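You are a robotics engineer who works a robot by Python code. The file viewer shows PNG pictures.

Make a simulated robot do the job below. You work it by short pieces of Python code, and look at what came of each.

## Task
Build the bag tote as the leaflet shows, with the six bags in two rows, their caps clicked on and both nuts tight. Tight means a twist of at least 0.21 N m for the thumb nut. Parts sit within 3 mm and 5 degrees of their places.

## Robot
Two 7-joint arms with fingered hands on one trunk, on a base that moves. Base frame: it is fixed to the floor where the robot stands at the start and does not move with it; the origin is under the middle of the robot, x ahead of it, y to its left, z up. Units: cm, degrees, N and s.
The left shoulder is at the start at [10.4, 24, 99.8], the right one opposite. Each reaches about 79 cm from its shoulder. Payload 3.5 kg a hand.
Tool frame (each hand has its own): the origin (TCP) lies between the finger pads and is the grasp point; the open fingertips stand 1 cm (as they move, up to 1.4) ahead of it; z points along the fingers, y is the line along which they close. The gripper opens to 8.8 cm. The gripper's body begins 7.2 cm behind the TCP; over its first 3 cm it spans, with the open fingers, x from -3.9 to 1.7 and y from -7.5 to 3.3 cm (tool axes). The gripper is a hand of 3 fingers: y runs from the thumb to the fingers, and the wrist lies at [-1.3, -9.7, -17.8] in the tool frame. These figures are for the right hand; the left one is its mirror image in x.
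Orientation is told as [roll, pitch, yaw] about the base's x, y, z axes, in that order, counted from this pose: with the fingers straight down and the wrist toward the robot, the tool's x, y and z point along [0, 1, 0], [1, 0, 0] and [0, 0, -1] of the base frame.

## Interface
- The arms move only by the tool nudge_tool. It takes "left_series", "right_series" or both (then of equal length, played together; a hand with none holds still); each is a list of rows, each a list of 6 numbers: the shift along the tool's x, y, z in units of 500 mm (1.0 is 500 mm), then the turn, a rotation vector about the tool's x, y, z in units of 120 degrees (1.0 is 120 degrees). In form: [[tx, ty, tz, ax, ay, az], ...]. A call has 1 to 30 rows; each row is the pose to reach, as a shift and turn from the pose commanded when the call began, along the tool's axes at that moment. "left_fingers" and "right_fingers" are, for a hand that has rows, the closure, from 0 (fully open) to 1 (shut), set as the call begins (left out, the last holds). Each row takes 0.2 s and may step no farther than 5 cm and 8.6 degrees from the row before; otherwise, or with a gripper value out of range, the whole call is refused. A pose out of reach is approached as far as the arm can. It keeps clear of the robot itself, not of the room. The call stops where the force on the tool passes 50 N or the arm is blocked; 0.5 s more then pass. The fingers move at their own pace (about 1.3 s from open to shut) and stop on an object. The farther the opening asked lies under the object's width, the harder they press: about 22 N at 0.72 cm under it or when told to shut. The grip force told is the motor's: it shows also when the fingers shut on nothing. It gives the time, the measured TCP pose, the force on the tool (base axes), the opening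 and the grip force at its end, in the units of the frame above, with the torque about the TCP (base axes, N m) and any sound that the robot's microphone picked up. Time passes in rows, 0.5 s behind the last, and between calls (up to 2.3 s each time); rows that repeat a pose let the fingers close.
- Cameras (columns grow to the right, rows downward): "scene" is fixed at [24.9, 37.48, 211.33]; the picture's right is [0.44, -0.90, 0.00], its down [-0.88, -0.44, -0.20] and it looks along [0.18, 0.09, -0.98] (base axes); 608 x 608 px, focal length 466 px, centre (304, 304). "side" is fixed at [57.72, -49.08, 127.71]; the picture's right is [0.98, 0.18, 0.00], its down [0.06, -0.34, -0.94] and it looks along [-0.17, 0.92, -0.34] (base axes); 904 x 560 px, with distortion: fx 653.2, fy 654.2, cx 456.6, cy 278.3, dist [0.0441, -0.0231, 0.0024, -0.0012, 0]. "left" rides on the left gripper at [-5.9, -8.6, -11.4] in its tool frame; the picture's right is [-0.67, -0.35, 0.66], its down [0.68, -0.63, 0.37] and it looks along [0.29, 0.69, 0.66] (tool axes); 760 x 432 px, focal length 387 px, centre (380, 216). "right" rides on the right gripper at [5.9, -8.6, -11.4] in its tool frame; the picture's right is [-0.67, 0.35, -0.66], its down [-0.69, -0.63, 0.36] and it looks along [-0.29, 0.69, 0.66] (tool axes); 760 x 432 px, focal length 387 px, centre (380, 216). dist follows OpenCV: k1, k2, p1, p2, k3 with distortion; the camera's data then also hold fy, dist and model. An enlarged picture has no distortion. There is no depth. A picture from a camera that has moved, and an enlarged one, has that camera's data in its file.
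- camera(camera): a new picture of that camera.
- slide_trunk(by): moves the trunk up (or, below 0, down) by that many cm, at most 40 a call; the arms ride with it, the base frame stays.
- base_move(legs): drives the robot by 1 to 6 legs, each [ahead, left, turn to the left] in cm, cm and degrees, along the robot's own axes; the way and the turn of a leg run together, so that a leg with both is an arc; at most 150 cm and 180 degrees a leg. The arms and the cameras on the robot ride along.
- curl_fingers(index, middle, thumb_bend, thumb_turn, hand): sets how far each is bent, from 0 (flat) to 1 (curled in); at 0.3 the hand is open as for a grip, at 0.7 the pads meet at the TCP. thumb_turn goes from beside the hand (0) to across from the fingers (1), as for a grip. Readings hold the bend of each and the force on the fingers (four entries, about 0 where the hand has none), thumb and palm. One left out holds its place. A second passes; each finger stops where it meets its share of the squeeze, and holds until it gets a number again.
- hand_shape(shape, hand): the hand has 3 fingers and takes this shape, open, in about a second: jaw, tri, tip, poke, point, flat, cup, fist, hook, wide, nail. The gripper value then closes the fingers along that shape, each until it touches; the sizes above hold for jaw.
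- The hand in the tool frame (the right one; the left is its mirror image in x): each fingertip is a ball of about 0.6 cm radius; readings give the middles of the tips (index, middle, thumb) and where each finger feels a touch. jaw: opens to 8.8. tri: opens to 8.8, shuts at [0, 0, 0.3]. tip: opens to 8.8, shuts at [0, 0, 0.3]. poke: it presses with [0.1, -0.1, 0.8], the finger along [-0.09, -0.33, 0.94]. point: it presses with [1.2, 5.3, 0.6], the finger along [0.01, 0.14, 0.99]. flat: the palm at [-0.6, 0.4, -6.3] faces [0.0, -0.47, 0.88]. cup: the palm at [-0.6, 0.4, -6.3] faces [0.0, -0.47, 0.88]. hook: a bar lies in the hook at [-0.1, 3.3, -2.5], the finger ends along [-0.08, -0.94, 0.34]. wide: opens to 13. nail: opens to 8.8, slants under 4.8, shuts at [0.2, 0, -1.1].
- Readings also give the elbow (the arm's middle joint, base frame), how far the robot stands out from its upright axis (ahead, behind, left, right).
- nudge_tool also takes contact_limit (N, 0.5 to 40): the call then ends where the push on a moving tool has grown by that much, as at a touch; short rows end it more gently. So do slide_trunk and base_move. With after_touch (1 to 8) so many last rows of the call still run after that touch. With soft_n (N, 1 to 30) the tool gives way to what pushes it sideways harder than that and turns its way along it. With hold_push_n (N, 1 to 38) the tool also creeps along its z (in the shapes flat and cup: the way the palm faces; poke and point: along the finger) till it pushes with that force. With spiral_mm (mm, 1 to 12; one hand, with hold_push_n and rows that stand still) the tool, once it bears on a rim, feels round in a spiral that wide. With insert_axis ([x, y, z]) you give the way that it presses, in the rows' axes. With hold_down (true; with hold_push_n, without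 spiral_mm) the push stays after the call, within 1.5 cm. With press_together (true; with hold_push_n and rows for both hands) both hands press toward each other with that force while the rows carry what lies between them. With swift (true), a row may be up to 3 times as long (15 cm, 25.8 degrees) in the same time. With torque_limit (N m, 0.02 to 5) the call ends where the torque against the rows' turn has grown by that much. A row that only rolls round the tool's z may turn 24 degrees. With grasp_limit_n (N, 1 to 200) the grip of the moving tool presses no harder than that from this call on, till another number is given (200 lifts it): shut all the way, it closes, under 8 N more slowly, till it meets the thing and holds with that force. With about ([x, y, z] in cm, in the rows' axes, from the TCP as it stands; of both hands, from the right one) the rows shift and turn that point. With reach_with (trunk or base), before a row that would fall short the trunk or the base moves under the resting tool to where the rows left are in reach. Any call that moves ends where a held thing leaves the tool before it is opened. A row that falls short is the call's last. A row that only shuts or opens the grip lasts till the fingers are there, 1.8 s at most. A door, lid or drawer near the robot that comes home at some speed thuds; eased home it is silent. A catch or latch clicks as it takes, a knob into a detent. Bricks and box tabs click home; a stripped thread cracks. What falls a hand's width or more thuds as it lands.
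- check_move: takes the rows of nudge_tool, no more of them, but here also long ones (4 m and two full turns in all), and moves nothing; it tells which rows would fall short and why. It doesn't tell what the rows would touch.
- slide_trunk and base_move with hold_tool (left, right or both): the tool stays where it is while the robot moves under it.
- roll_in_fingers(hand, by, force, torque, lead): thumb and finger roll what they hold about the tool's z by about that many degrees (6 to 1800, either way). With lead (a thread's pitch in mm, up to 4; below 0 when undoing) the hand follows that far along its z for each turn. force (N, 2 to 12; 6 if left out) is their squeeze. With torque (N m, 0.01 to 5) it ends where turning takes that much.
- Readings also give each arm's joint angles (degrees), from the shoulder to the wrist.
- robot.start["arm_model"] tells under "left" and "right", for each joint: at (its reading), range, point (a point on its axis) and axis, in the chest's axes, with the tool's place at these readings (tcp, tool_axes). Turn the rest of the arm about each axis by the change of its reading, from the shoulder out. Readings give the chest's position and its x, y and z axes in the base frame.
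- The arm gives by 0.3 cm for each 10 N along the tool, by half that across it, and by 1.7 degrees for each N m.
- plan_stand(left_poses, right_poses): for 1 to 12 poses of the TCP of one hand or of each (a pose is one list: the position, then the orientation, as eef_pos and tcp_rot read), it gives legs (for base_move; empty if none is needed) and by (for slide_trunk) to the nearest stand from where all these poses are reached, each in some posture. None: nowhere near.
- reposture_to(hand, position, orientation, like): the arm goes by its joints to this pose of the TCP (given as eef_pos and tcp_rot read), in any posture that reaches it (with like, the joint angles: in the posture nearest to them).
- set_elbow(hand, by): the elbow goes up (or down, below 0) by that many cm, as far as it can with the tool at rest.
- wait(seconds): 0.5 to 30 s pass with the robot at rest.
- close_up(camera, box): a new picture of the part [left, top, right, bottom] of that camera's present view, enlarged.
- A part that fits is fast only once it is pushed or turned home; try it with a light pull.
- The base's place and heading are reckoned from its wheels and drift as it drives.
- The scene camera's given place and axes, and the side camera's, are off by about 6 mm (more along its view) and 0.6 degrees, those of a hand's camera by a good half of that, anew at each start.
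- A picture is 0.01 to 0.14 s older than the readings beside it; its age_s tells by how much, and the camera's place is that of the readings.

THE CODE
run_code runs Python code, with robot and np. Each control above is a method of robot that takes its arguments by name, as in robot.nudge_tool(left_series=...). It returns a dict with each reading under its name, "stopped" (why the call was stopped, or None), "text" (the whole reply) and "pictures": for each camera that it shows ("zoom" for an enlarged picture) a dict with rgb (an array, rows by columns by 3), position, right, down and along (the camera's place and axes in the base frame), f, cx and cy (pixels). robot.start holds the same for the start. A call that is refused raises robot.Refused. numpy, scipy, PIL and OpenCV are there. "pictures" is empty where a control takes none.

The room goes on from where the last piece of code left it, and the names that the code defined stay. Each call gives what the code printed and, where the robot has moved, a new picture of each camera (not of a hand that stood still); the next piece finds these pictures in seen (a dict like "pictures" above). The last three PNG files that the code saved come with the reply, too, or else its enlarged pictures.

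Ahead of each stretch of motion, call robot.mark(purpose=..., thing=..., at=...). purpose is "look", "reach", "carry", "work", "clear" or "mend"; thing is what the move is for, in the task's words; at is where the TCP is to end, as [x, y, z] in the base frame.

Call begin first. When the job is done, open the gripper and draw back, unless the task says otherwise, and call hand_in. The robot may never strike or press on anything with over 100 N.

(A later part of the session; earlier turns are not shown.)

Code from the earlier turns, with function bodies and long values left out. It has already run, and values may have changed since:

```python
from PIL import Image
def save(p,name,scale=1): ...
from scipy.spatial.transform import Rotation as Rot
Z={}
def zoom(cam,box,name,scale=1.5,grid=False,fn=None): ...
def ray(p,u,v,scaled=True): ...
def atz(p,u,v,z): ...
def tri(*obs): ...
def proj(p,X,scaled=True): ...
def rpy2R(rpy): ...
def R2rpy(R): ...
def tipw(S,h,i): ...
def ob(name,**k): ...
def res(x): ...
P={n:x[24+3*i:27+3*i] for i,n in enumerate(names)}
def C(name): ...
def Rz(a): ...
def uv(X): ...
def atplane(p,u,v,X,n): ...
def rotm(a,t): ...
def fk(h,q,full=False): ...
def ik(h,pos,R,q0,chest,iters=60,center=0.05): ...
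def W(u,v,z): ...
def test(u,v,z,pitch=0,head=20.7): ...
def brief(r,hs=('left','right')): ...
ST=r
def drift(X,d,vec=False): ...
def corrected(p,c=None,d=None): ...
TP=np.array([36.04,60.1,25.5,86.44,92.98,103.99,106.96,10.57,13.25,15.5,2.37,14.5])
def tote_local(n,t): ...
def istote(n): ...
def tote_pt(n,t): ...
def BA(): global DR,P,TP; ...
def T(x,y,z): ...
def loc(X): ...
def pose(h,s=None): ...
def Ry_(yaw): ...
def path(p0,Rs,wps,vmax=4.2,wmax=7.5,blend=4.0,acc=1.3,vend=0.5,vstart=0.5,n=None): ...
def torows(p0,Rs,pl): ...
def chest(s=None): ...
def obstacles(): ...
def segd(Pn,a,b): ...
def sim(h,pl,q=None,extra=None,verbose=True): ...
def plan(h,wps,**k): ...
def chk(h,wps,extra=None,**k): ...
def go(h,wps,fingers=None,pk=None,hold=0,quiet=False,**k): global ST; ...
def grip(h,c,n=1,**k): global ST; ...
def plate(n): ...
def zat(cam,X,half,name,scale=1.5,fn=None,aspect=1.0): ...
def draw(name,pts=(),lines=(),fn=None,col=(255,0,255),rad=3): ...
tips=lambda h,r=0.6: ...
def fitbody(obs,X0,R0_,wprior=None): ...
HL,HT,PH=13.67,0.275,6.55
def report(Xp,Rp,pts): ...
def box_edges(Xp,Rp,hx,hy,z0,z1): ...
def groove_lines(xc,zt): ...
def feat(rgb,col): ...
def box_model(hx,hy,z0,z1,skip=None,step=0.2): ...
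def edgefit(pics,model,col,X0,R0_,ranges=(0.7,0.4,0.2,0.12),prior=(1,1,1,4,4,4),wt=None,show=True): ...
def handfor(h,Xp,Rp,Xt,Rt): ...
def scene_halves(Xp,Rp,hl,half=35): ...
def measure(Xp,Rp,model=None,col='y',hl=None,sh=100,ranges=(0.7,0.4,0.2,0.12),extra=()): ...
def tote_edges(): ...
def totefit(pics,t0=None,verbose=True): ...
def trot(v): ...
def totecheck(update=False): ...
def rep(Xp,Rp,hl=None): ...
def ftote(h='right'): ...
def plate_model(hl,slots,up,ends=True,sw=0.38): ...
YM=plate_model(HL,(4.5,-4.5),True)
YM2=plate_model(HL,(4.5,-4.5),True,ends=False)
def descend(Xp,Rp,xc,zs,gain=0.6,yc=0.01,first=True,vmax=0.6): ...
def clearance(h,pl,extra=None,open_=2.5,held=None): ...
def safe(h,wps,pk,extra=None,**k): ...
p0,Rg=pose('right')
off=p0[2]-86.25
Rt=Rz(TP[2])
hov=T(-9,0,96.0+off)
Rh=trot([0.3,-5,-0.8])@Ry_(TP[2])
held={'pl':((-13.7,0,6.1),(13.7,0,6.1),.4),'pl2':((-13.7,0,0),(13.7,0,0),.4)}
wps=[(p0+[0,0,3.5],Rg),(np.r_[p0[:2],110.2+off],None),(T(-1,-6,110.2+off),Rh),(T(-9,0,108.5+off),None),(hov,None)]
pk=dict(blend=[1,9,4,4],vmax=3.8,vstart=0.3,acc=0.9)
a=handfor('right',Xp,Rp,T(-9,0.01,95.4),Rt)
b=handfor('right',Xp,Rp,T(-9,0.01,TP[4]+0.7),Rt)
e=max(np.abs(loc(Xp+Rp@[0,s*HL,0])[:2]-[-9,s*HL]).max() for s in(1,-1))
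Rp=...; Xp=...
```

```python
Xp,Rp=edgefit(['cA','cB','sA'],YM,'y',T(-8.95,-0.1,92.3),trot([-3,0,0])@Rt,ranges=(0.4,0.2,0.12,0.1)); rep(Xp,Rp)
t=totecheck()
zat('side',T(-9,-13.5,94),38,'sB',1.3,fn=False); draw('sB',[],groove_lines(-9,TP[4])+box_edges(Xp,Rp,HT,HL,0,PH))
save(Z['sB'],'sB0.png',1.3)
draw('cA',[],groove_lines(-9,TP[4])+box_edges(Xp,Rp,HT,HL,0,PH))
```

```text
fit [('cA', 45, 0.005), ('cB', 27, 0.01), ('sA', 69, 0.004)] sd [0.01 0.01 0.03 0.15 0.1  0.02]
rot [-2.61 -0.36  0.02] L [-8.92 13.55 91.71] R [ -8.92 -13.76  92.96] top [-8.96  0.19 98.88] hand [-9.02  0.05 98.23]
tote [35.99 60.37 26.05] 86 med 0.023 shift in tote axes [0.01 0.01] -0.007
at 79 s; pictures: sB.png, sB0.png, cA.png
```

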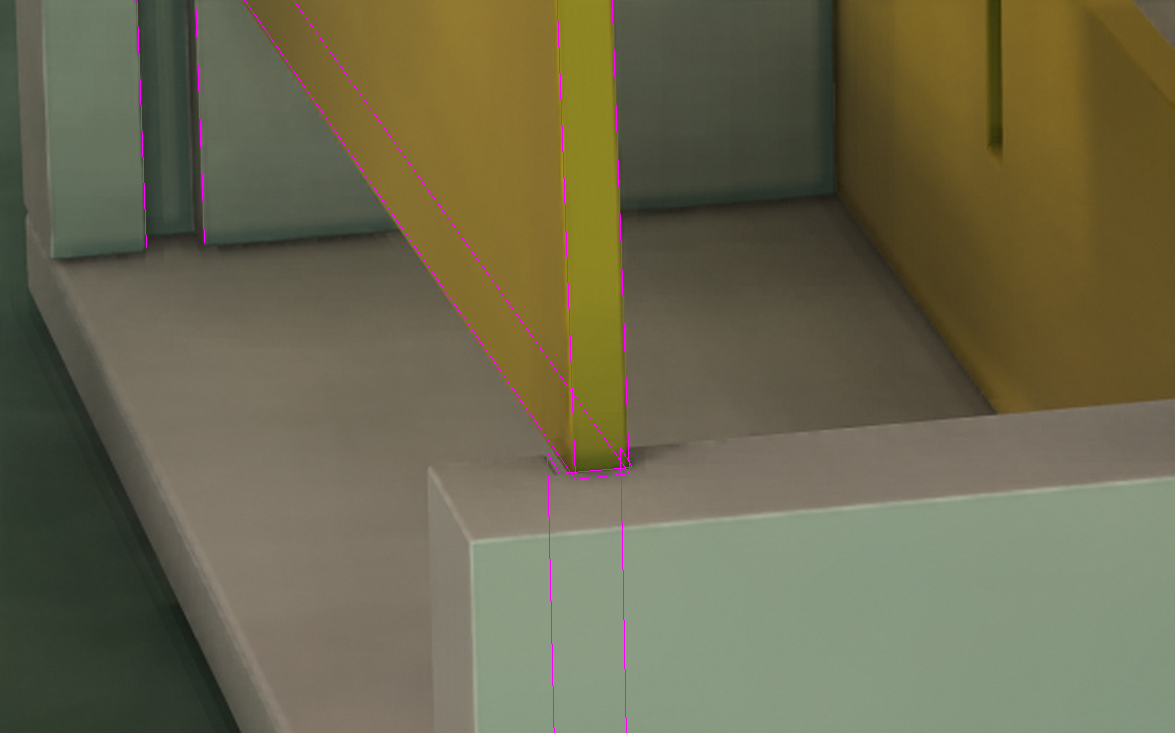

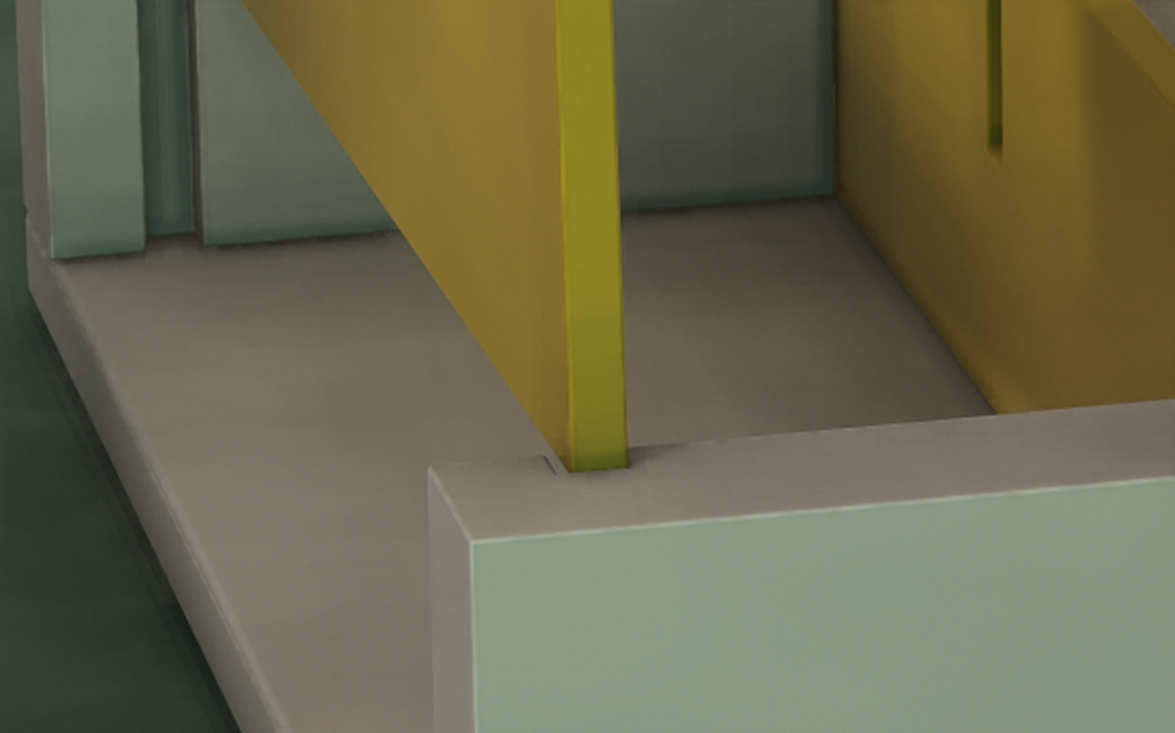

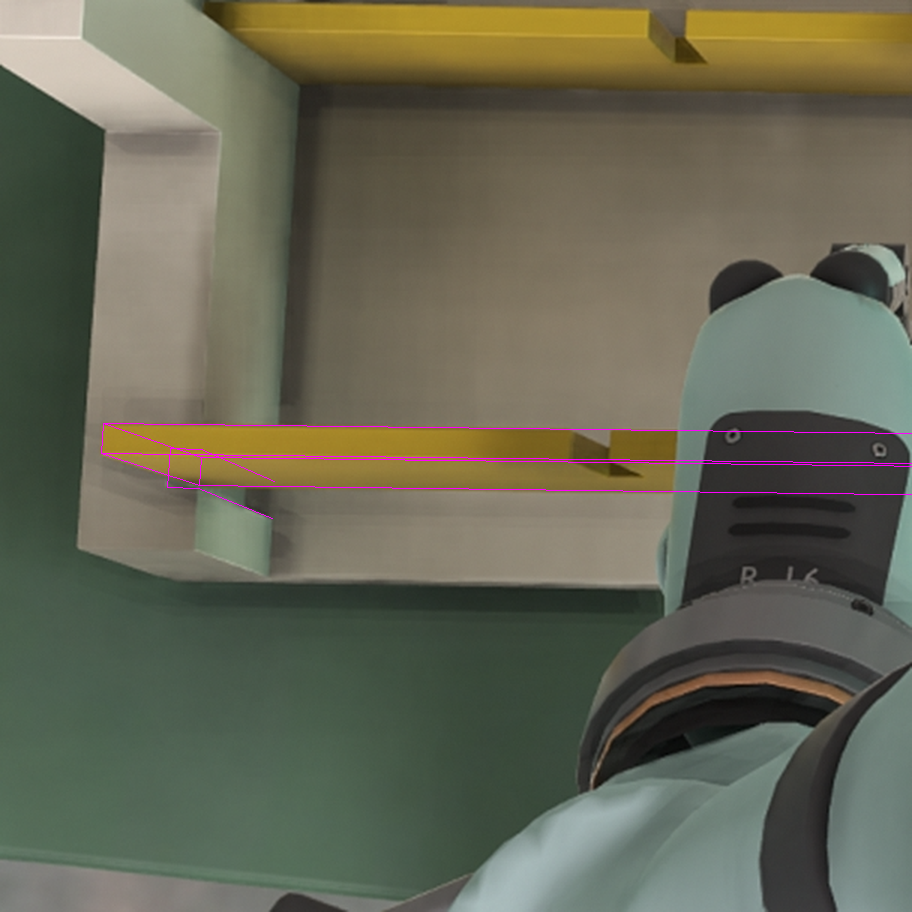

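```python
p,R=pose('right')
go('right',[(p+Rt@[-0.12,0,0.0],trot([0.3,0,-0.15])@R)],pk=dict(n=2))
Xp,Rp=measure(Xp,trot([1.2,0,0])@Rp,ranges=(0.6,0.3,0.12)); rep(Xp,Rp); print(ftote())
zat('side',T(-9,-13.5,94),38,'sB',1.0)
```

```text
stopped: None | clock 79.5
right [27.89, 56.49, 98.12] [0.4, -5.2, 22.0] F [-2.2, 4.8, 1.1] T [0.02, 0.02, 0.01] w 0.0 g 21.6 q [124.2, 10.4, -109.7, 118.0, -143.3, 84.5, -61.0] el [31.87, 36.59, 135.99]
  >> right joints allow a turn about the tool's z of: [290.0, -180.0]
fit [('cA', 97, 0.015), ('cB', 38, 0.035), ('sA', 63, 0.086)] sd [0.01 0.02 0.05 0.24 0.14 0.04]
rot [-2.71 -5.41  0.13] L [-8.47 13.53 91.73] R [ -8.46 -13.77  93.02] top [-9.08  0.19 98.89] hand [-8.97  0.09 98.12]
[0.13 5.28 1.1 ]
at 79 s; pictures: scene, side, sB.png
```

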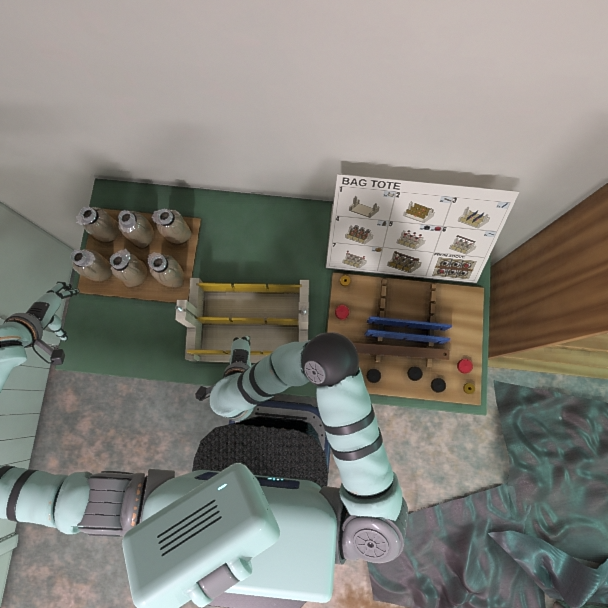

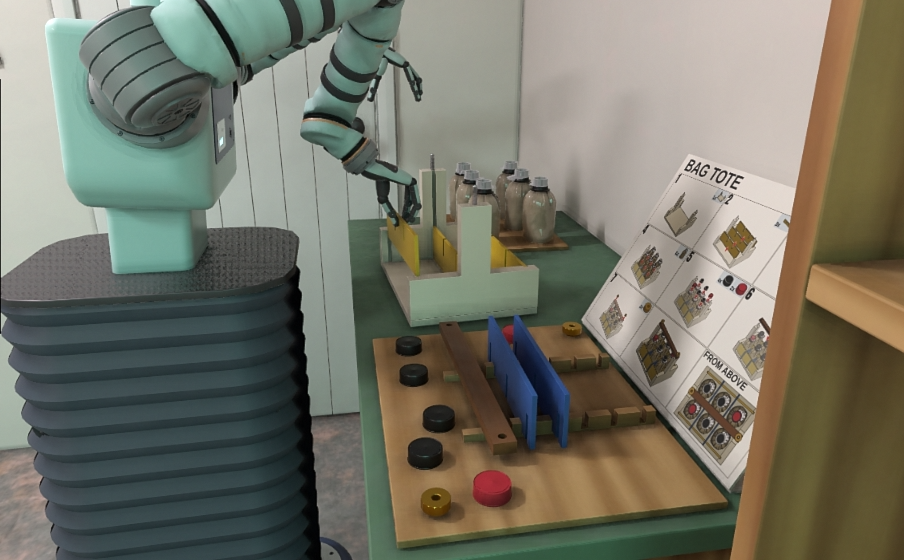

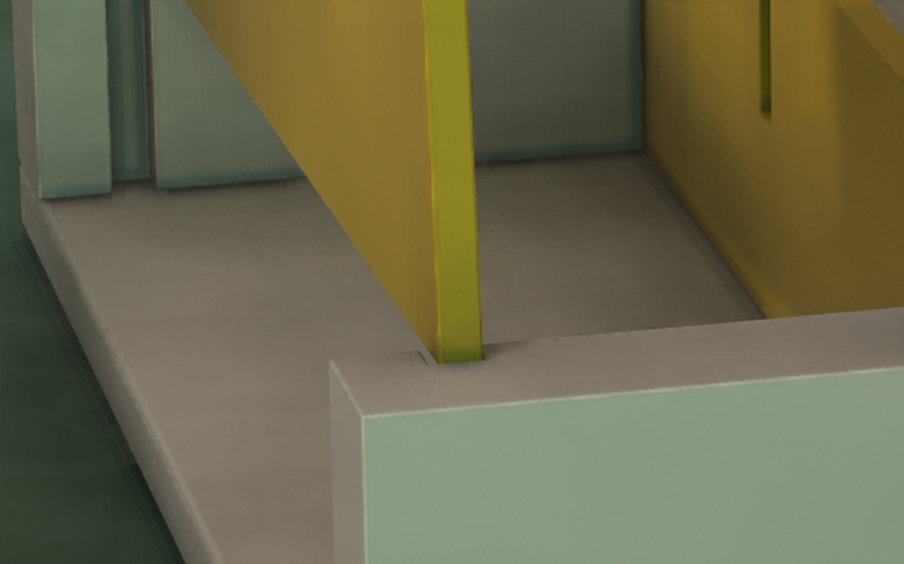

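```python
robot.mark(purpose='mend',thing='yellow divider',at=list(T(-9,0,98.4)))
p,R=pose('right')
go('right',[(p+Rt@[0.08,0.15,0.25],R)],pk=dict(n=2))
def measure_best(cands,model=None,col='y',hl=None,sh=100,ranges=(0.35,0.2,0.12)):
    global LASTQ
    model=model or YM; pics=scene_halves(*cands[0],hl or HL); zat('side',cands[0][0]+[0,0,2],sh,'sA',fn=False); best=None
    import io,contextlib,re
    for X0,R0_ in cands:
        b=io.StringIO()
        try:
            with contextlib.redirect_stdout(b): X,R=edgefit(pics+['sA'],model,col,X0,R0_,ranges=ranges)
        except Exception as e: continue
        st=eval(b.getvalue().split('fit ')[1].split(' sd')[0]); sc=sum(n*np.exp(-(m/0.02)**2) for _,n,m in st)
        if best is None or sc>best[0]: best=(sc,X,R,st)
    print('best',round(best[0]),best[3]); return best[1],best[2]
Xp,Rp=measure_best([(T(-9,0,92.55),trot([a,0,0])@Rt) for a in(0,-1.2,-2.4)]); rep(Xp,Rp); print(ftote())
draw('sA',[],box_edges(Xp,Rp,HT,HL,0,PH))
```

```text
stopped: None | clock 80.1
right [27.97, 56.51, 98.39] [0.8, -5.1, 21.9] F [-0.1, 0.6, 0.8] T [-0.01, 0.0, 0.03] w 0.0 g 21.5 q [124.3, 10.7, -109.5, 118.0, -143.2, 84.3, -61.0] el [31.92, 36.44, 136.34]
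  >> right joints allow a turn about the tool's z of: [290.0, -180.0]
best 144 [('cA', 52, 0.008), ('cB', 39, 0.012), ('sA', 75, 0.004)]
rot [-1.86 -0.6   0.06] L [-8.95 13.55 92.1 ] R [ -8.93 -13.77  92.99] top [-9.01  0.1  99.09] hand [-8.89  0.07 98.39]
[0.17 0.58 0.8 ]
at 80 s; pictures: scene, side, sA.png
```

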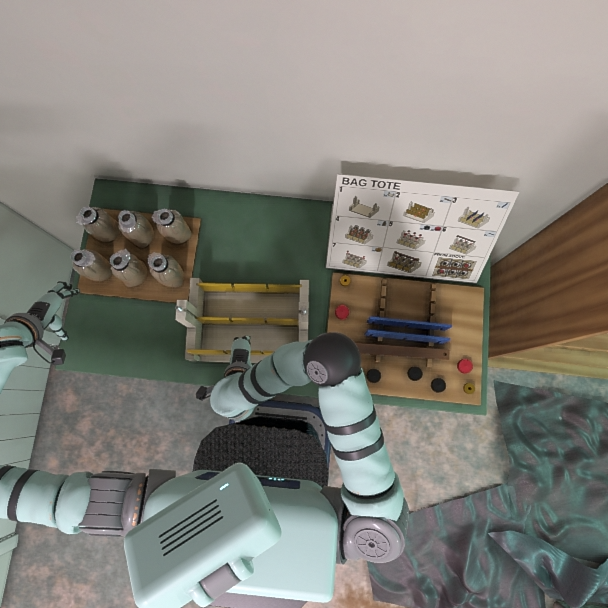

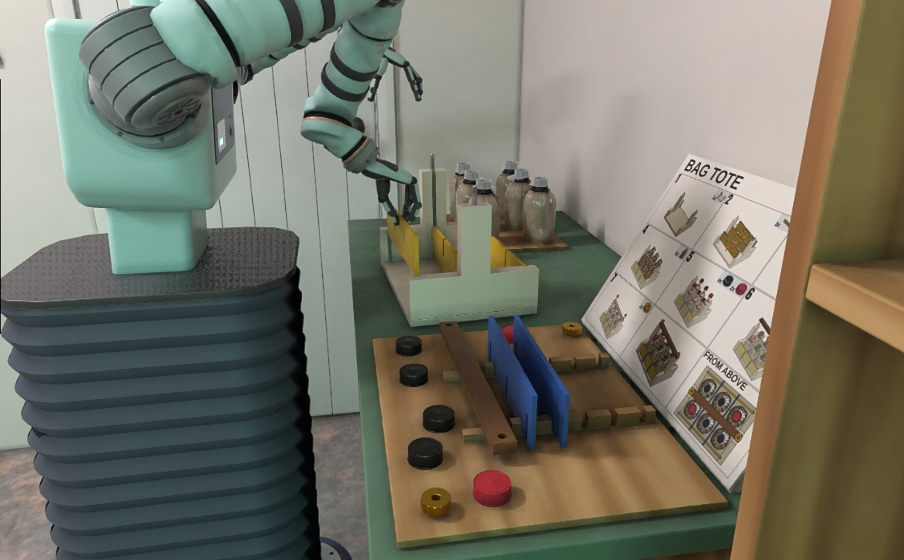

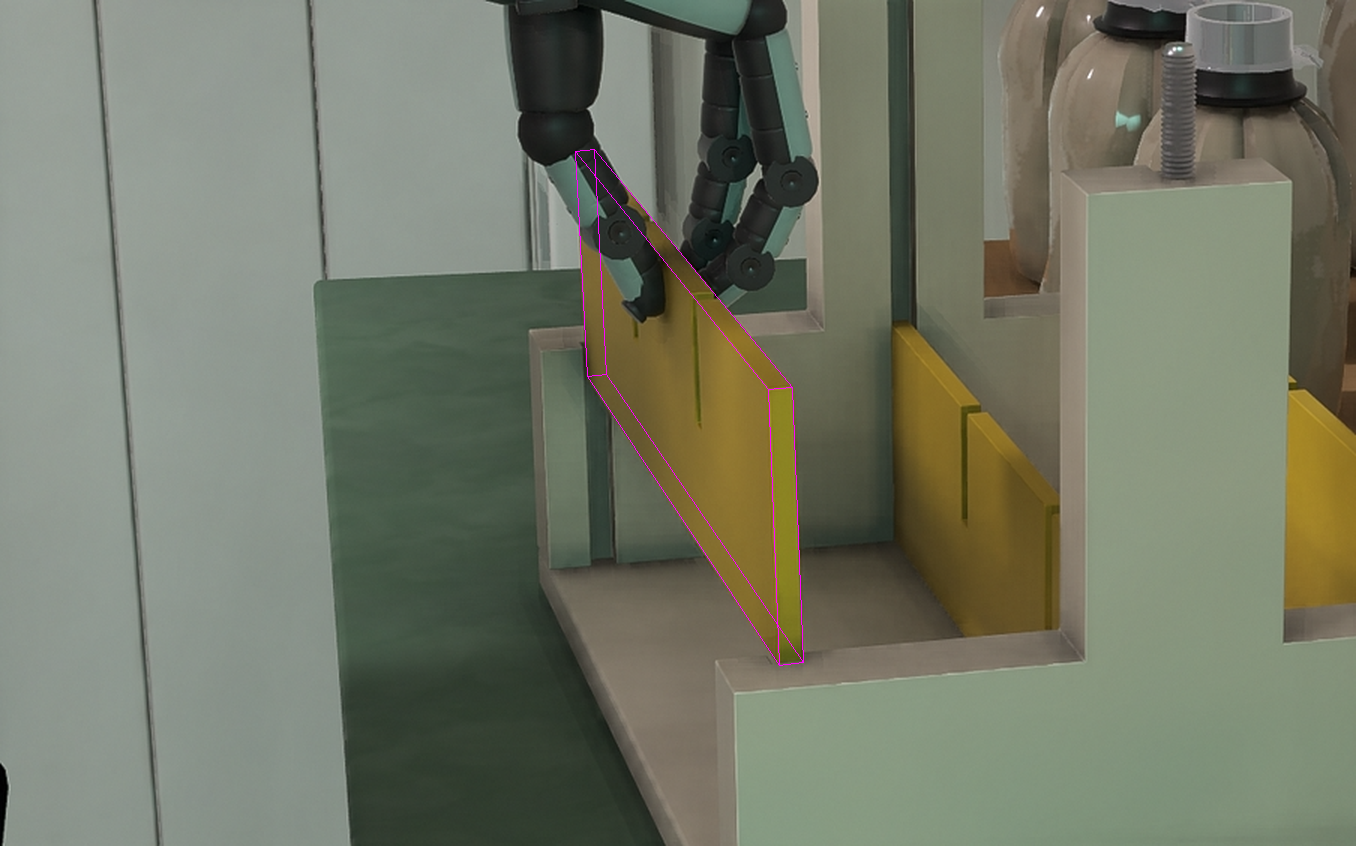

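```python
p,R=pose('right')
go('right',[(p+Rt@[-0.08,0.13,0.03],trot([0,0,-0.15])@R)],pk=dict(n=2))
Xp,Rp=measure_best([(T(-9,0,92.55),trot([a,0,0])@Rt) for a in(0,-1.0,-2.0)]); rep(Xp,Rp); print(ftote())
zat('side',T(-9,-13.5,94),38,'sB',1.0)
```

```text
stopped: None | clock 81.0
right [27.76, 56.69, 98.76] [0.8, -5.1, 21.4] F [0.3, -0.9, 1.0] T [0.01, -0.04, -0.04] w 0.0 g 21.7 q [124.6, 10.4, -109.0, 117.7, -142.3, 84.7, -61.4] el [31.79, 36.67, 136.23]
  >> right joints allow a turn about the tool's z of: [290.0, -180.0]
best 141 [('cA', 53, 0.009), ('cB', 33, 0.006), ('sA', 68, 0.002)]
rot [-0.85 -1.11 -0.21] L [-8.94 13.82 92.53] R [ -9.04 -13.52  92.93] top [-9.12  0.25 99.28] hand [-9.    0.33 98.76]
[-0.13 -0.94  1.  ]
at 81 s; pictures: scene, side, sB.png
```

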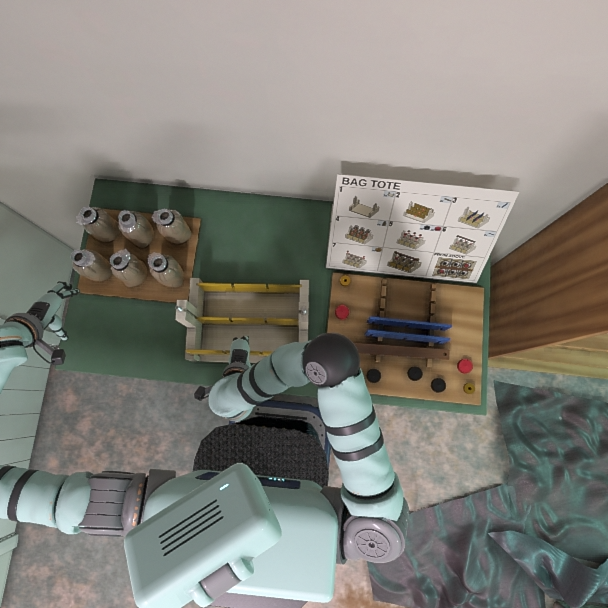

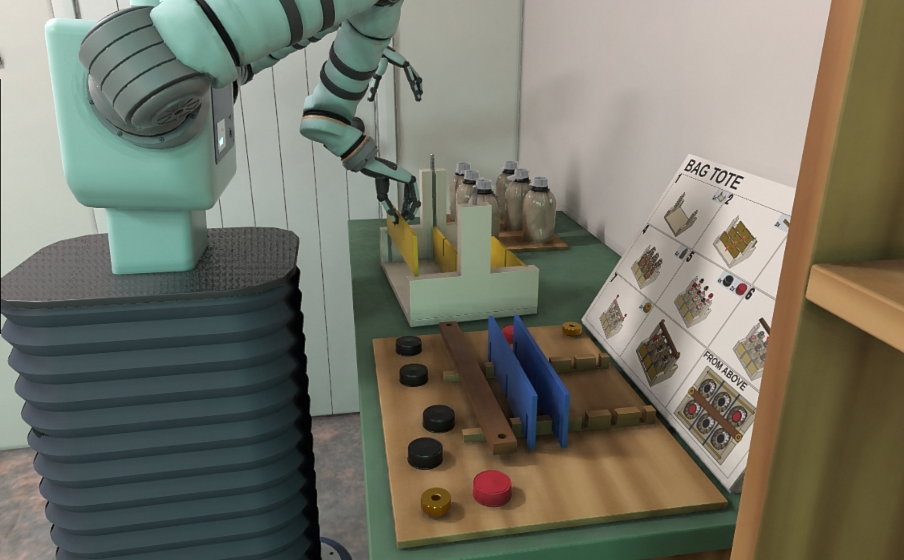

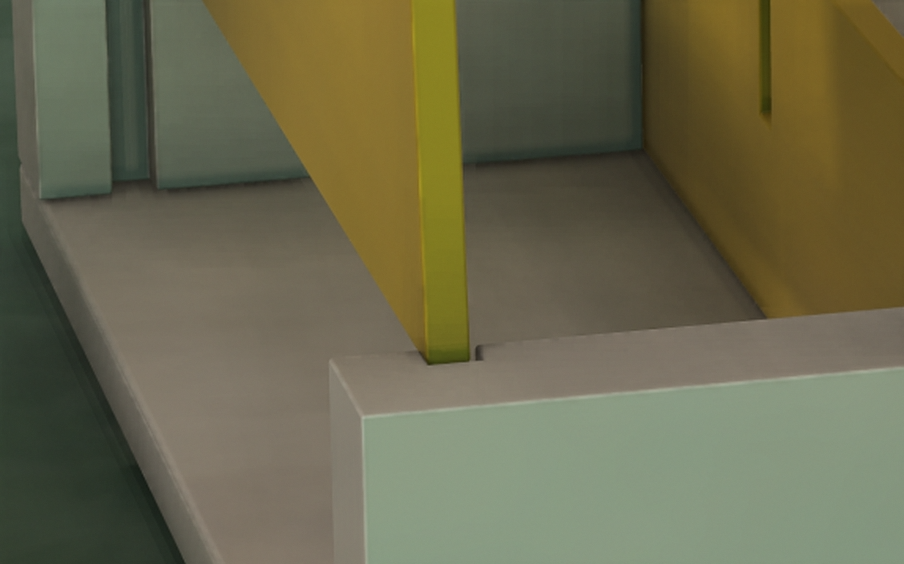

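```python
robot.mark(purpose='carry',thing='yellow divider',at=list(T(-9,0,92.4)))
def descend(Xp,Rp,xc,zs,gain=0.6,yc=0.02,first=True,vmax=0.5):
    Rt=Rz(TP[2])
    for i,z in enumerate(zs):
        gn=1.0 if (i==0 and first) else gain
        p,R=pose('right'); gl=Rp.T@(p-Xp); F=ftote()
        rv=Rot.from_matrix(Rt@Rp.T).as_rotvec()*gn; Rn=Rot.from_rotvec(rv).as_matrix()
        gl_ref=np.array([0,0,gl[2]]); G=loc(Xp+Rp@gl_ref); B=loc(Xp+Rp@gl_ref-Rn@Rp@gl_ref)
        if i==0 and first: dx,dy=xc-B[0],yc-B[1]
        else: dx=np.clip(xc-(G[0]+B[0])/2,-.12,.12); dy=np.clip(yc-(G[1]+B[1])/2+(0.035*F[1] if abs(F[1])>1.3 else 0),-.18,.18)
        dz=z-B[2]; pk=dict(vmax=vmax,vend=0.25,vstart=0.15,acc=0.2,blend=0)
        go('right',[(p+Rt@[dx,dy,-0.12],Rn@R),(p+Rt@[dx,dy,dz],None)],pk=pk,contact_limit=4,quiet=True)
        Xp,Rp=measure_best([(T(xc,yc,B[2]+pose('right')[0][2]-p[2]),trot([a,0,0])@Rt) for a in(0,-1.8,1.8)],model=YM2); rep(Xp,Rp); F=ftote(); print('   d',np.round([dx,dy,dz],2),'F',F,ST['stopped'],ST['clock'])
        roll=np.degrees(Rot.from_matrix(Rt.T@Rp).as_rotvec())[0]
        if ST['stopped'] or abs(roll)>1.6 or abs(F[1])>3.0: break
    return Xp,Rp
Xp,Rp=descend(Xp,Rp,-9.0,[91.4,89.0,86.45],first=False)
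draw('sA',[],box_edges(Xp,Rp,HT,HL,0,PH))
```

```text
best 104 [('cA', 38, 0.004), ('cB', 33, 0.004), ('sA', 40, 0.007)]
rot [ 0.29  0.02 -0.02] L [-9.04 13.69 91.27] R [ -9.05 -13.65  91.13] top [-9.04 -0.02 97.75] hand [-8.93 -0.11 97.19]
   d [ 0.08 -0.18 -1.33] F [ 0.05 -0.13 -0.7 ] None 82.3
best 118 [('cA', 44, 0.005), ('cB', 36, 0.012), ('sA', 53, 0.003)]
rot [ 1.1  -2.11 -0.19] L [-8.68 13.86 89.19] R [ -8.76 -13.48  88.67] top [-8.96  0.06 95.47] hand [-8.89 -0.   94.85]
   d [ 0.04  0.03 -2.2 ] F [ 1.03  0.28 -0.8 ] None 83.9
best 103 [('cA', 62, 0.007), ('cB', 18, 0.014), ('sA', 39, 0.005)]
rot [ 0.08 -5.01 -0.08] L [-8.48 13.72 86.52] R [ -8.51 -13.62  86.48] top [-9.07  0.05 93.03] hand [-9.01  0.12 92.41]
   d [-0.11 -0.08 -2.48] F [ 2.33 -0.02  0.7 ] None 85.6
at 86 s; pictures: scene, right, side, sA.png
```

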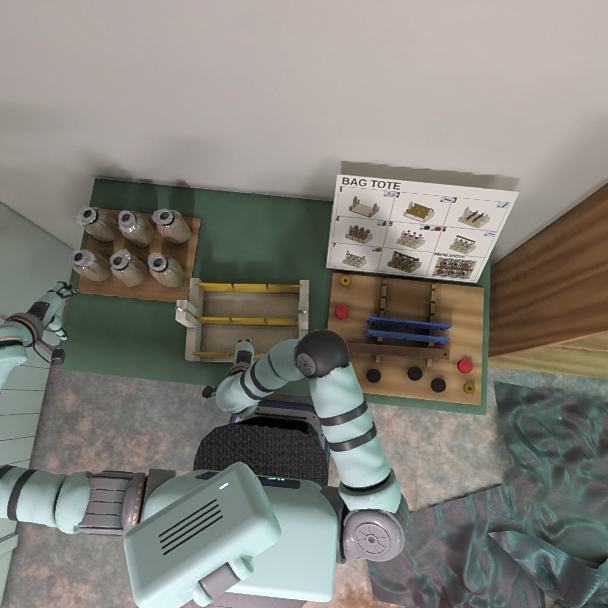

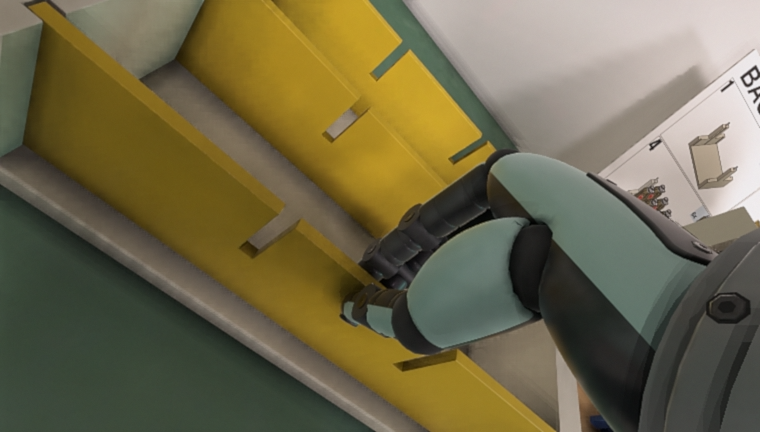

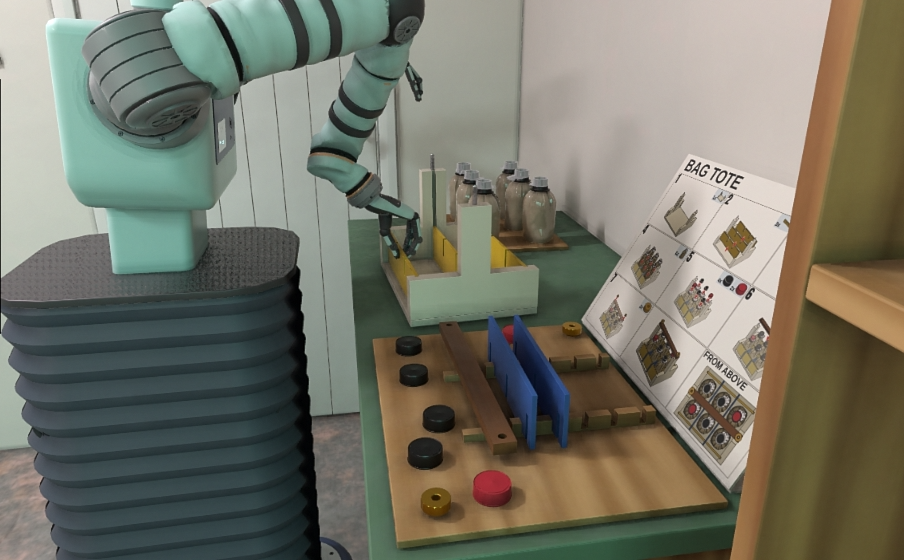

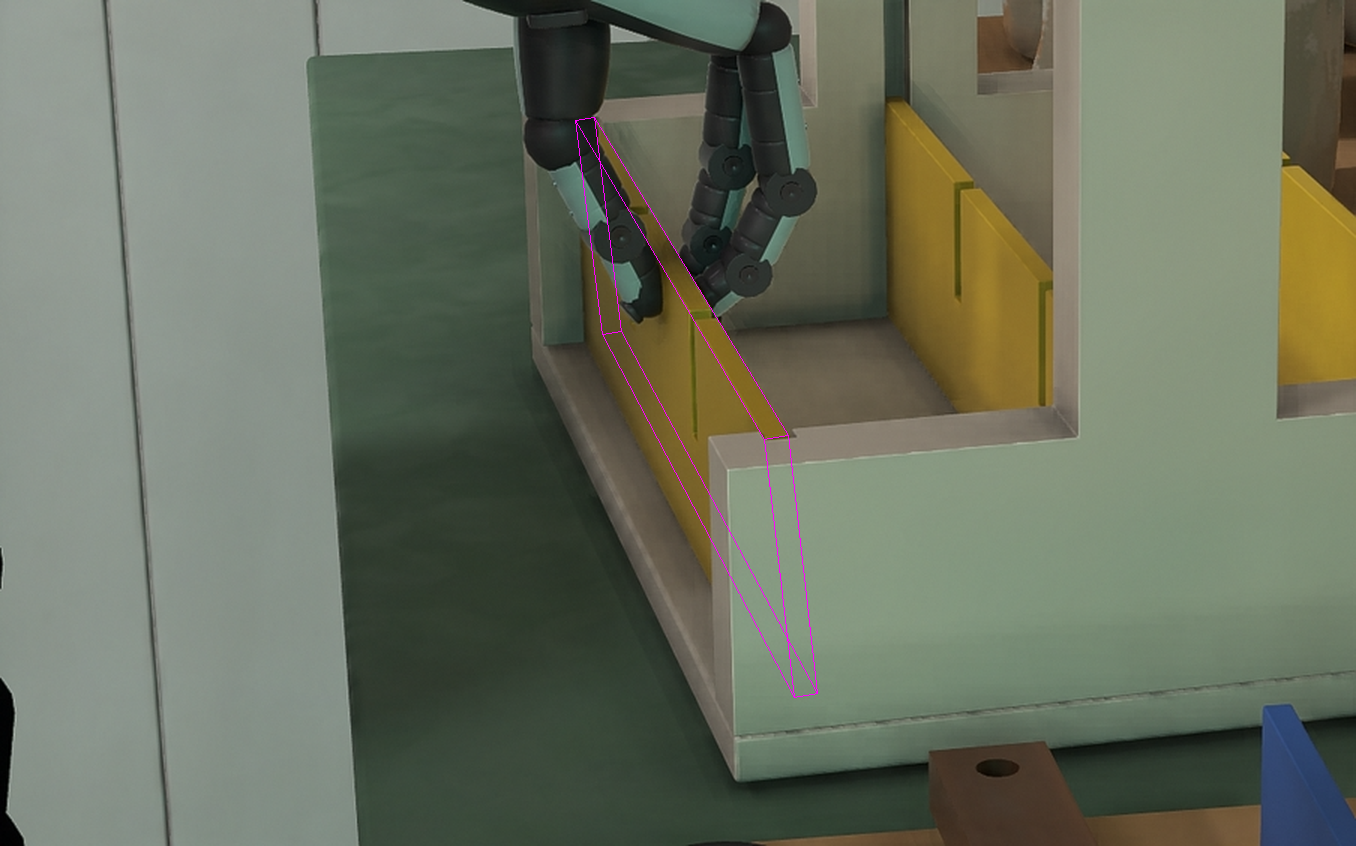

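```python
def chkposes(h,poses):
    p0,Rs=pose(h); r=robot.check_move(**{h+'_series':torows(p0,Rs,poses)}); print(r['text'].split('\n')[0])
def simw(h,wps,q=None,start=None,extra=None,pk=None,**k):
    p0,Rs=start or pose(h); pl=path(p0,Rs,wps,**(pk or dict(blend=6))); q=sim(h,pl,q=q,extra=extra); clearance(h,pl,extra,**k); return q,pl[-1]
cB2,yB2=plate('B2'); cB1,yB1=plate('B1'); print(cB2,yB2,cB1,yB1,np.linalg.norm(P['B2L']-P['B2R']))
p,R=pose('right'); ty=TP[2]
heldB={'pl':((-10.6,0,6.1),(10.6,0,6.1),.4),'pl2':((-10.6,0,0),(10.6,0,0),.4)}
for first in (+1,-1):
    print('first turn',first*90)
    w1=[(np.r_[p[:2],108],R),(T(0,-12,112),None),(cB2+[0,0,17],Ry_(yB2)),(cB2-[0,0,.4],None)]
    w2=[(cB2+[0,0,10],None),(T(4,-30,116),Ry_(ty+first*30)),(T(0,first*4.5,116),Ry_(ty+first*90)),(T(0,first*4.5,93.8),None)]
    w3=[(T(0,first*4.5,112),None),(cB1+[0,0,17],Ry_(yB1)),(cB1-[0,0,.4],None)]
    w4=[(cB1+[0,0,10],None),(T(4,-30,116),Ry_(ty-first*30)),(T(0,-first*4.5,116),Ry_(ty-first*90)),(T(0,-first*4.5,93.8),None)]
    q,e=simw('right',w1); q,e=simw('right',w2,q,e,held=heldB,open_=0); q,e=simw('right',w3,q,e); q,e=simw('right',w4,q,e,held=heldB,open_=0)
    def fill(ws,R):
        o=[]
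        for a,b in ws: R=R if b is None else b; o.append((a,R))
        return o
    chkposes('right',fill(w1+w2+w3+w4,R))
Image.new('RGB',(8,8)).save('x.png')
```

```text
[54.47 22.6  92.79] 21.069782084910894 [51.11 21.67 92.8 ] 21.127154779927494 21.098577240140088
first turn 90
sim q [  78.   85. -102.  115. -153.   44. -111.] margin 11 err 0.0 elbow uv [ 31. -15. 127.] {}
hand clearance {('fi', 'postR'): 3.1}
sim q [  85.   19.  -83.   74.  -90.   51. -172.] margin 0 err 21.52 elbow uv [ 47.  13. 118.] {('fore', 'postR'): np.float64(2.5)}
hand clearance {('pl', 'postR'): 2.5}
sim q [  71.   89.  -96.  123. -159.   49. -110.] margin 0 err 21.25 elbow uv [ 29. -16. 126.] {('fore', 'postR'): np.float64(3.4)}
hand clearance {('fi', 'postR'): 2.2}
sim q [ 108.   -1. -112.   63. -109.  112.  -54.] margin 7 err 0.0 elbow uv [ 44.  26. 126.] {}
hand clearance {('pl', 'postR'): 2.5}
right hand would fall short: row 6, 7, 8, 9, 10 (row 6: joint 7 at its end (1 is at the shoulder); short by 2.3 cm and 5.0 degrees; another posture of the arm reaches the last pose; with reach_with the robot looks for a place from which the rows are in reach)
first turn -90
sim q [  78.   85. -102.  115. -153.   44. -111.] margin 11 err 0.0 elbow uv [ 31. -15. 127.] {}
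hand clearance {('fi', 'postR'): 3.1}
sim q [ 108.   -1. -113.   63. -109.  112.  -54.] margin 13 err 0.0 elbow uv [ 44.  26. 126.] {}
hand clearance {('pl', 'postR'): 2.5}
sim q [  76.   89. -102.  123. -160.   47. -107.] margin 4 err 0.0 elbow uv [ 29. -16. 127.] {}
hand clearance {('th', 'postR'): 3.5, ('fi', 'postR'): 2.7}
sim q [  85.   19.  -83.   74.  -90.   51. -172.] margin 0 err 21.52 elbow uv [ 47.  13. 118.] {('fore', 'postR'): np.float64(2.5)}
hand clearance {('pl', 'postR'): 2.5}
right hand would fall short: row 13, 14, 15 (row 13: joint 7 at its end (1 is at the shoulder); short by 2.2 cm and 4.0 degrees; another posture of the arm reaches the last pose; with reach_with the robot looks for a place from which the rows are in reach)
at 86 s; pictures: scene, side, x.png
```

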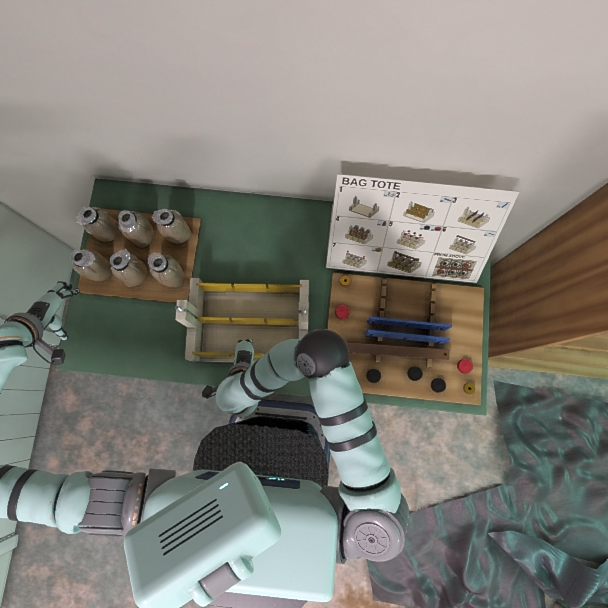

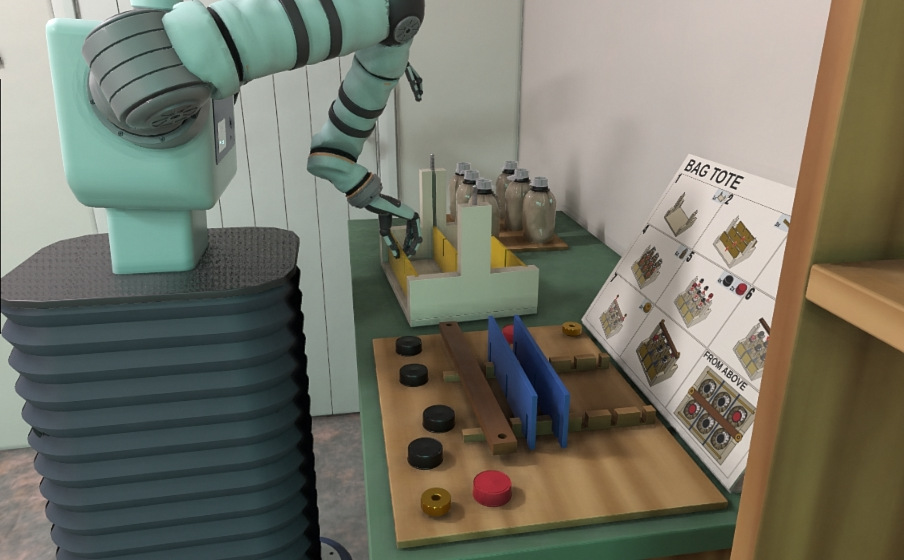

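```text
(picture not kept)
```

```python
robot.mark(purpose='clear',thing='yellow divider',at=list(p+[0,0,4]))
go('right',[(p+[0,0,0.05],R)],fingers=0.76,pk=dict(n=1),quiet=True)
p,R=pose('right')
g=cB2+Rz(yB2)@[0.08,0.05,-0.40]
robot.mark(purpose='reach',thing='blue divider',at=list(g))
wps=[(np.r_[p[:2],110],R),(T(0,-14,112),None),(g+[0,0,15],Ry_(yB2)),(g,None)]
pk=dict(blend=[8,6,9],vend=0.3)
safe('right',wps,pk)
go('right',wps,pk=pk)
p,R=pose('right'); print('off',(g-p)@Rz(yB2))
totecheck(True); Rt=Rz(TP[2])
zoom('scene',[195,275,275,355],'cL',1.5); zoom('scene',[235,275,315,355],'cR',1.5)
```

```text
23 rows
sim q [  78.   85. -102.  115. -153.   44. -111.] margin 11 err 0.0 elbow uv [ 32. -15. 127.] {}
hand clearance {('fi', 'postR'): 3.0}
stopped: None | clock 92.1
right [54.41, 22.39, 92.54] [-0.3, -0.1, 21.0] F [0.9, 0.1, -0.1] T [0.03, 0.0, 0.0] w 2.16 g 0.1 q [90.6, 83.5, -118.4, 116.0, -156.6, 40.4, -101.3] el [35.59, -1.53, 129.32]
  >> right joints allow a turn about the tool's z of: [330.0, -160.0]
off [ 0.21  0.23 -0.15]
tote [36.   60.36 26.08] 60 med 0.029 shift in tote axes [0.01 0.  ] 0.021
at 92 s; pictures: scene, right, side, cL.png, cR.png
```

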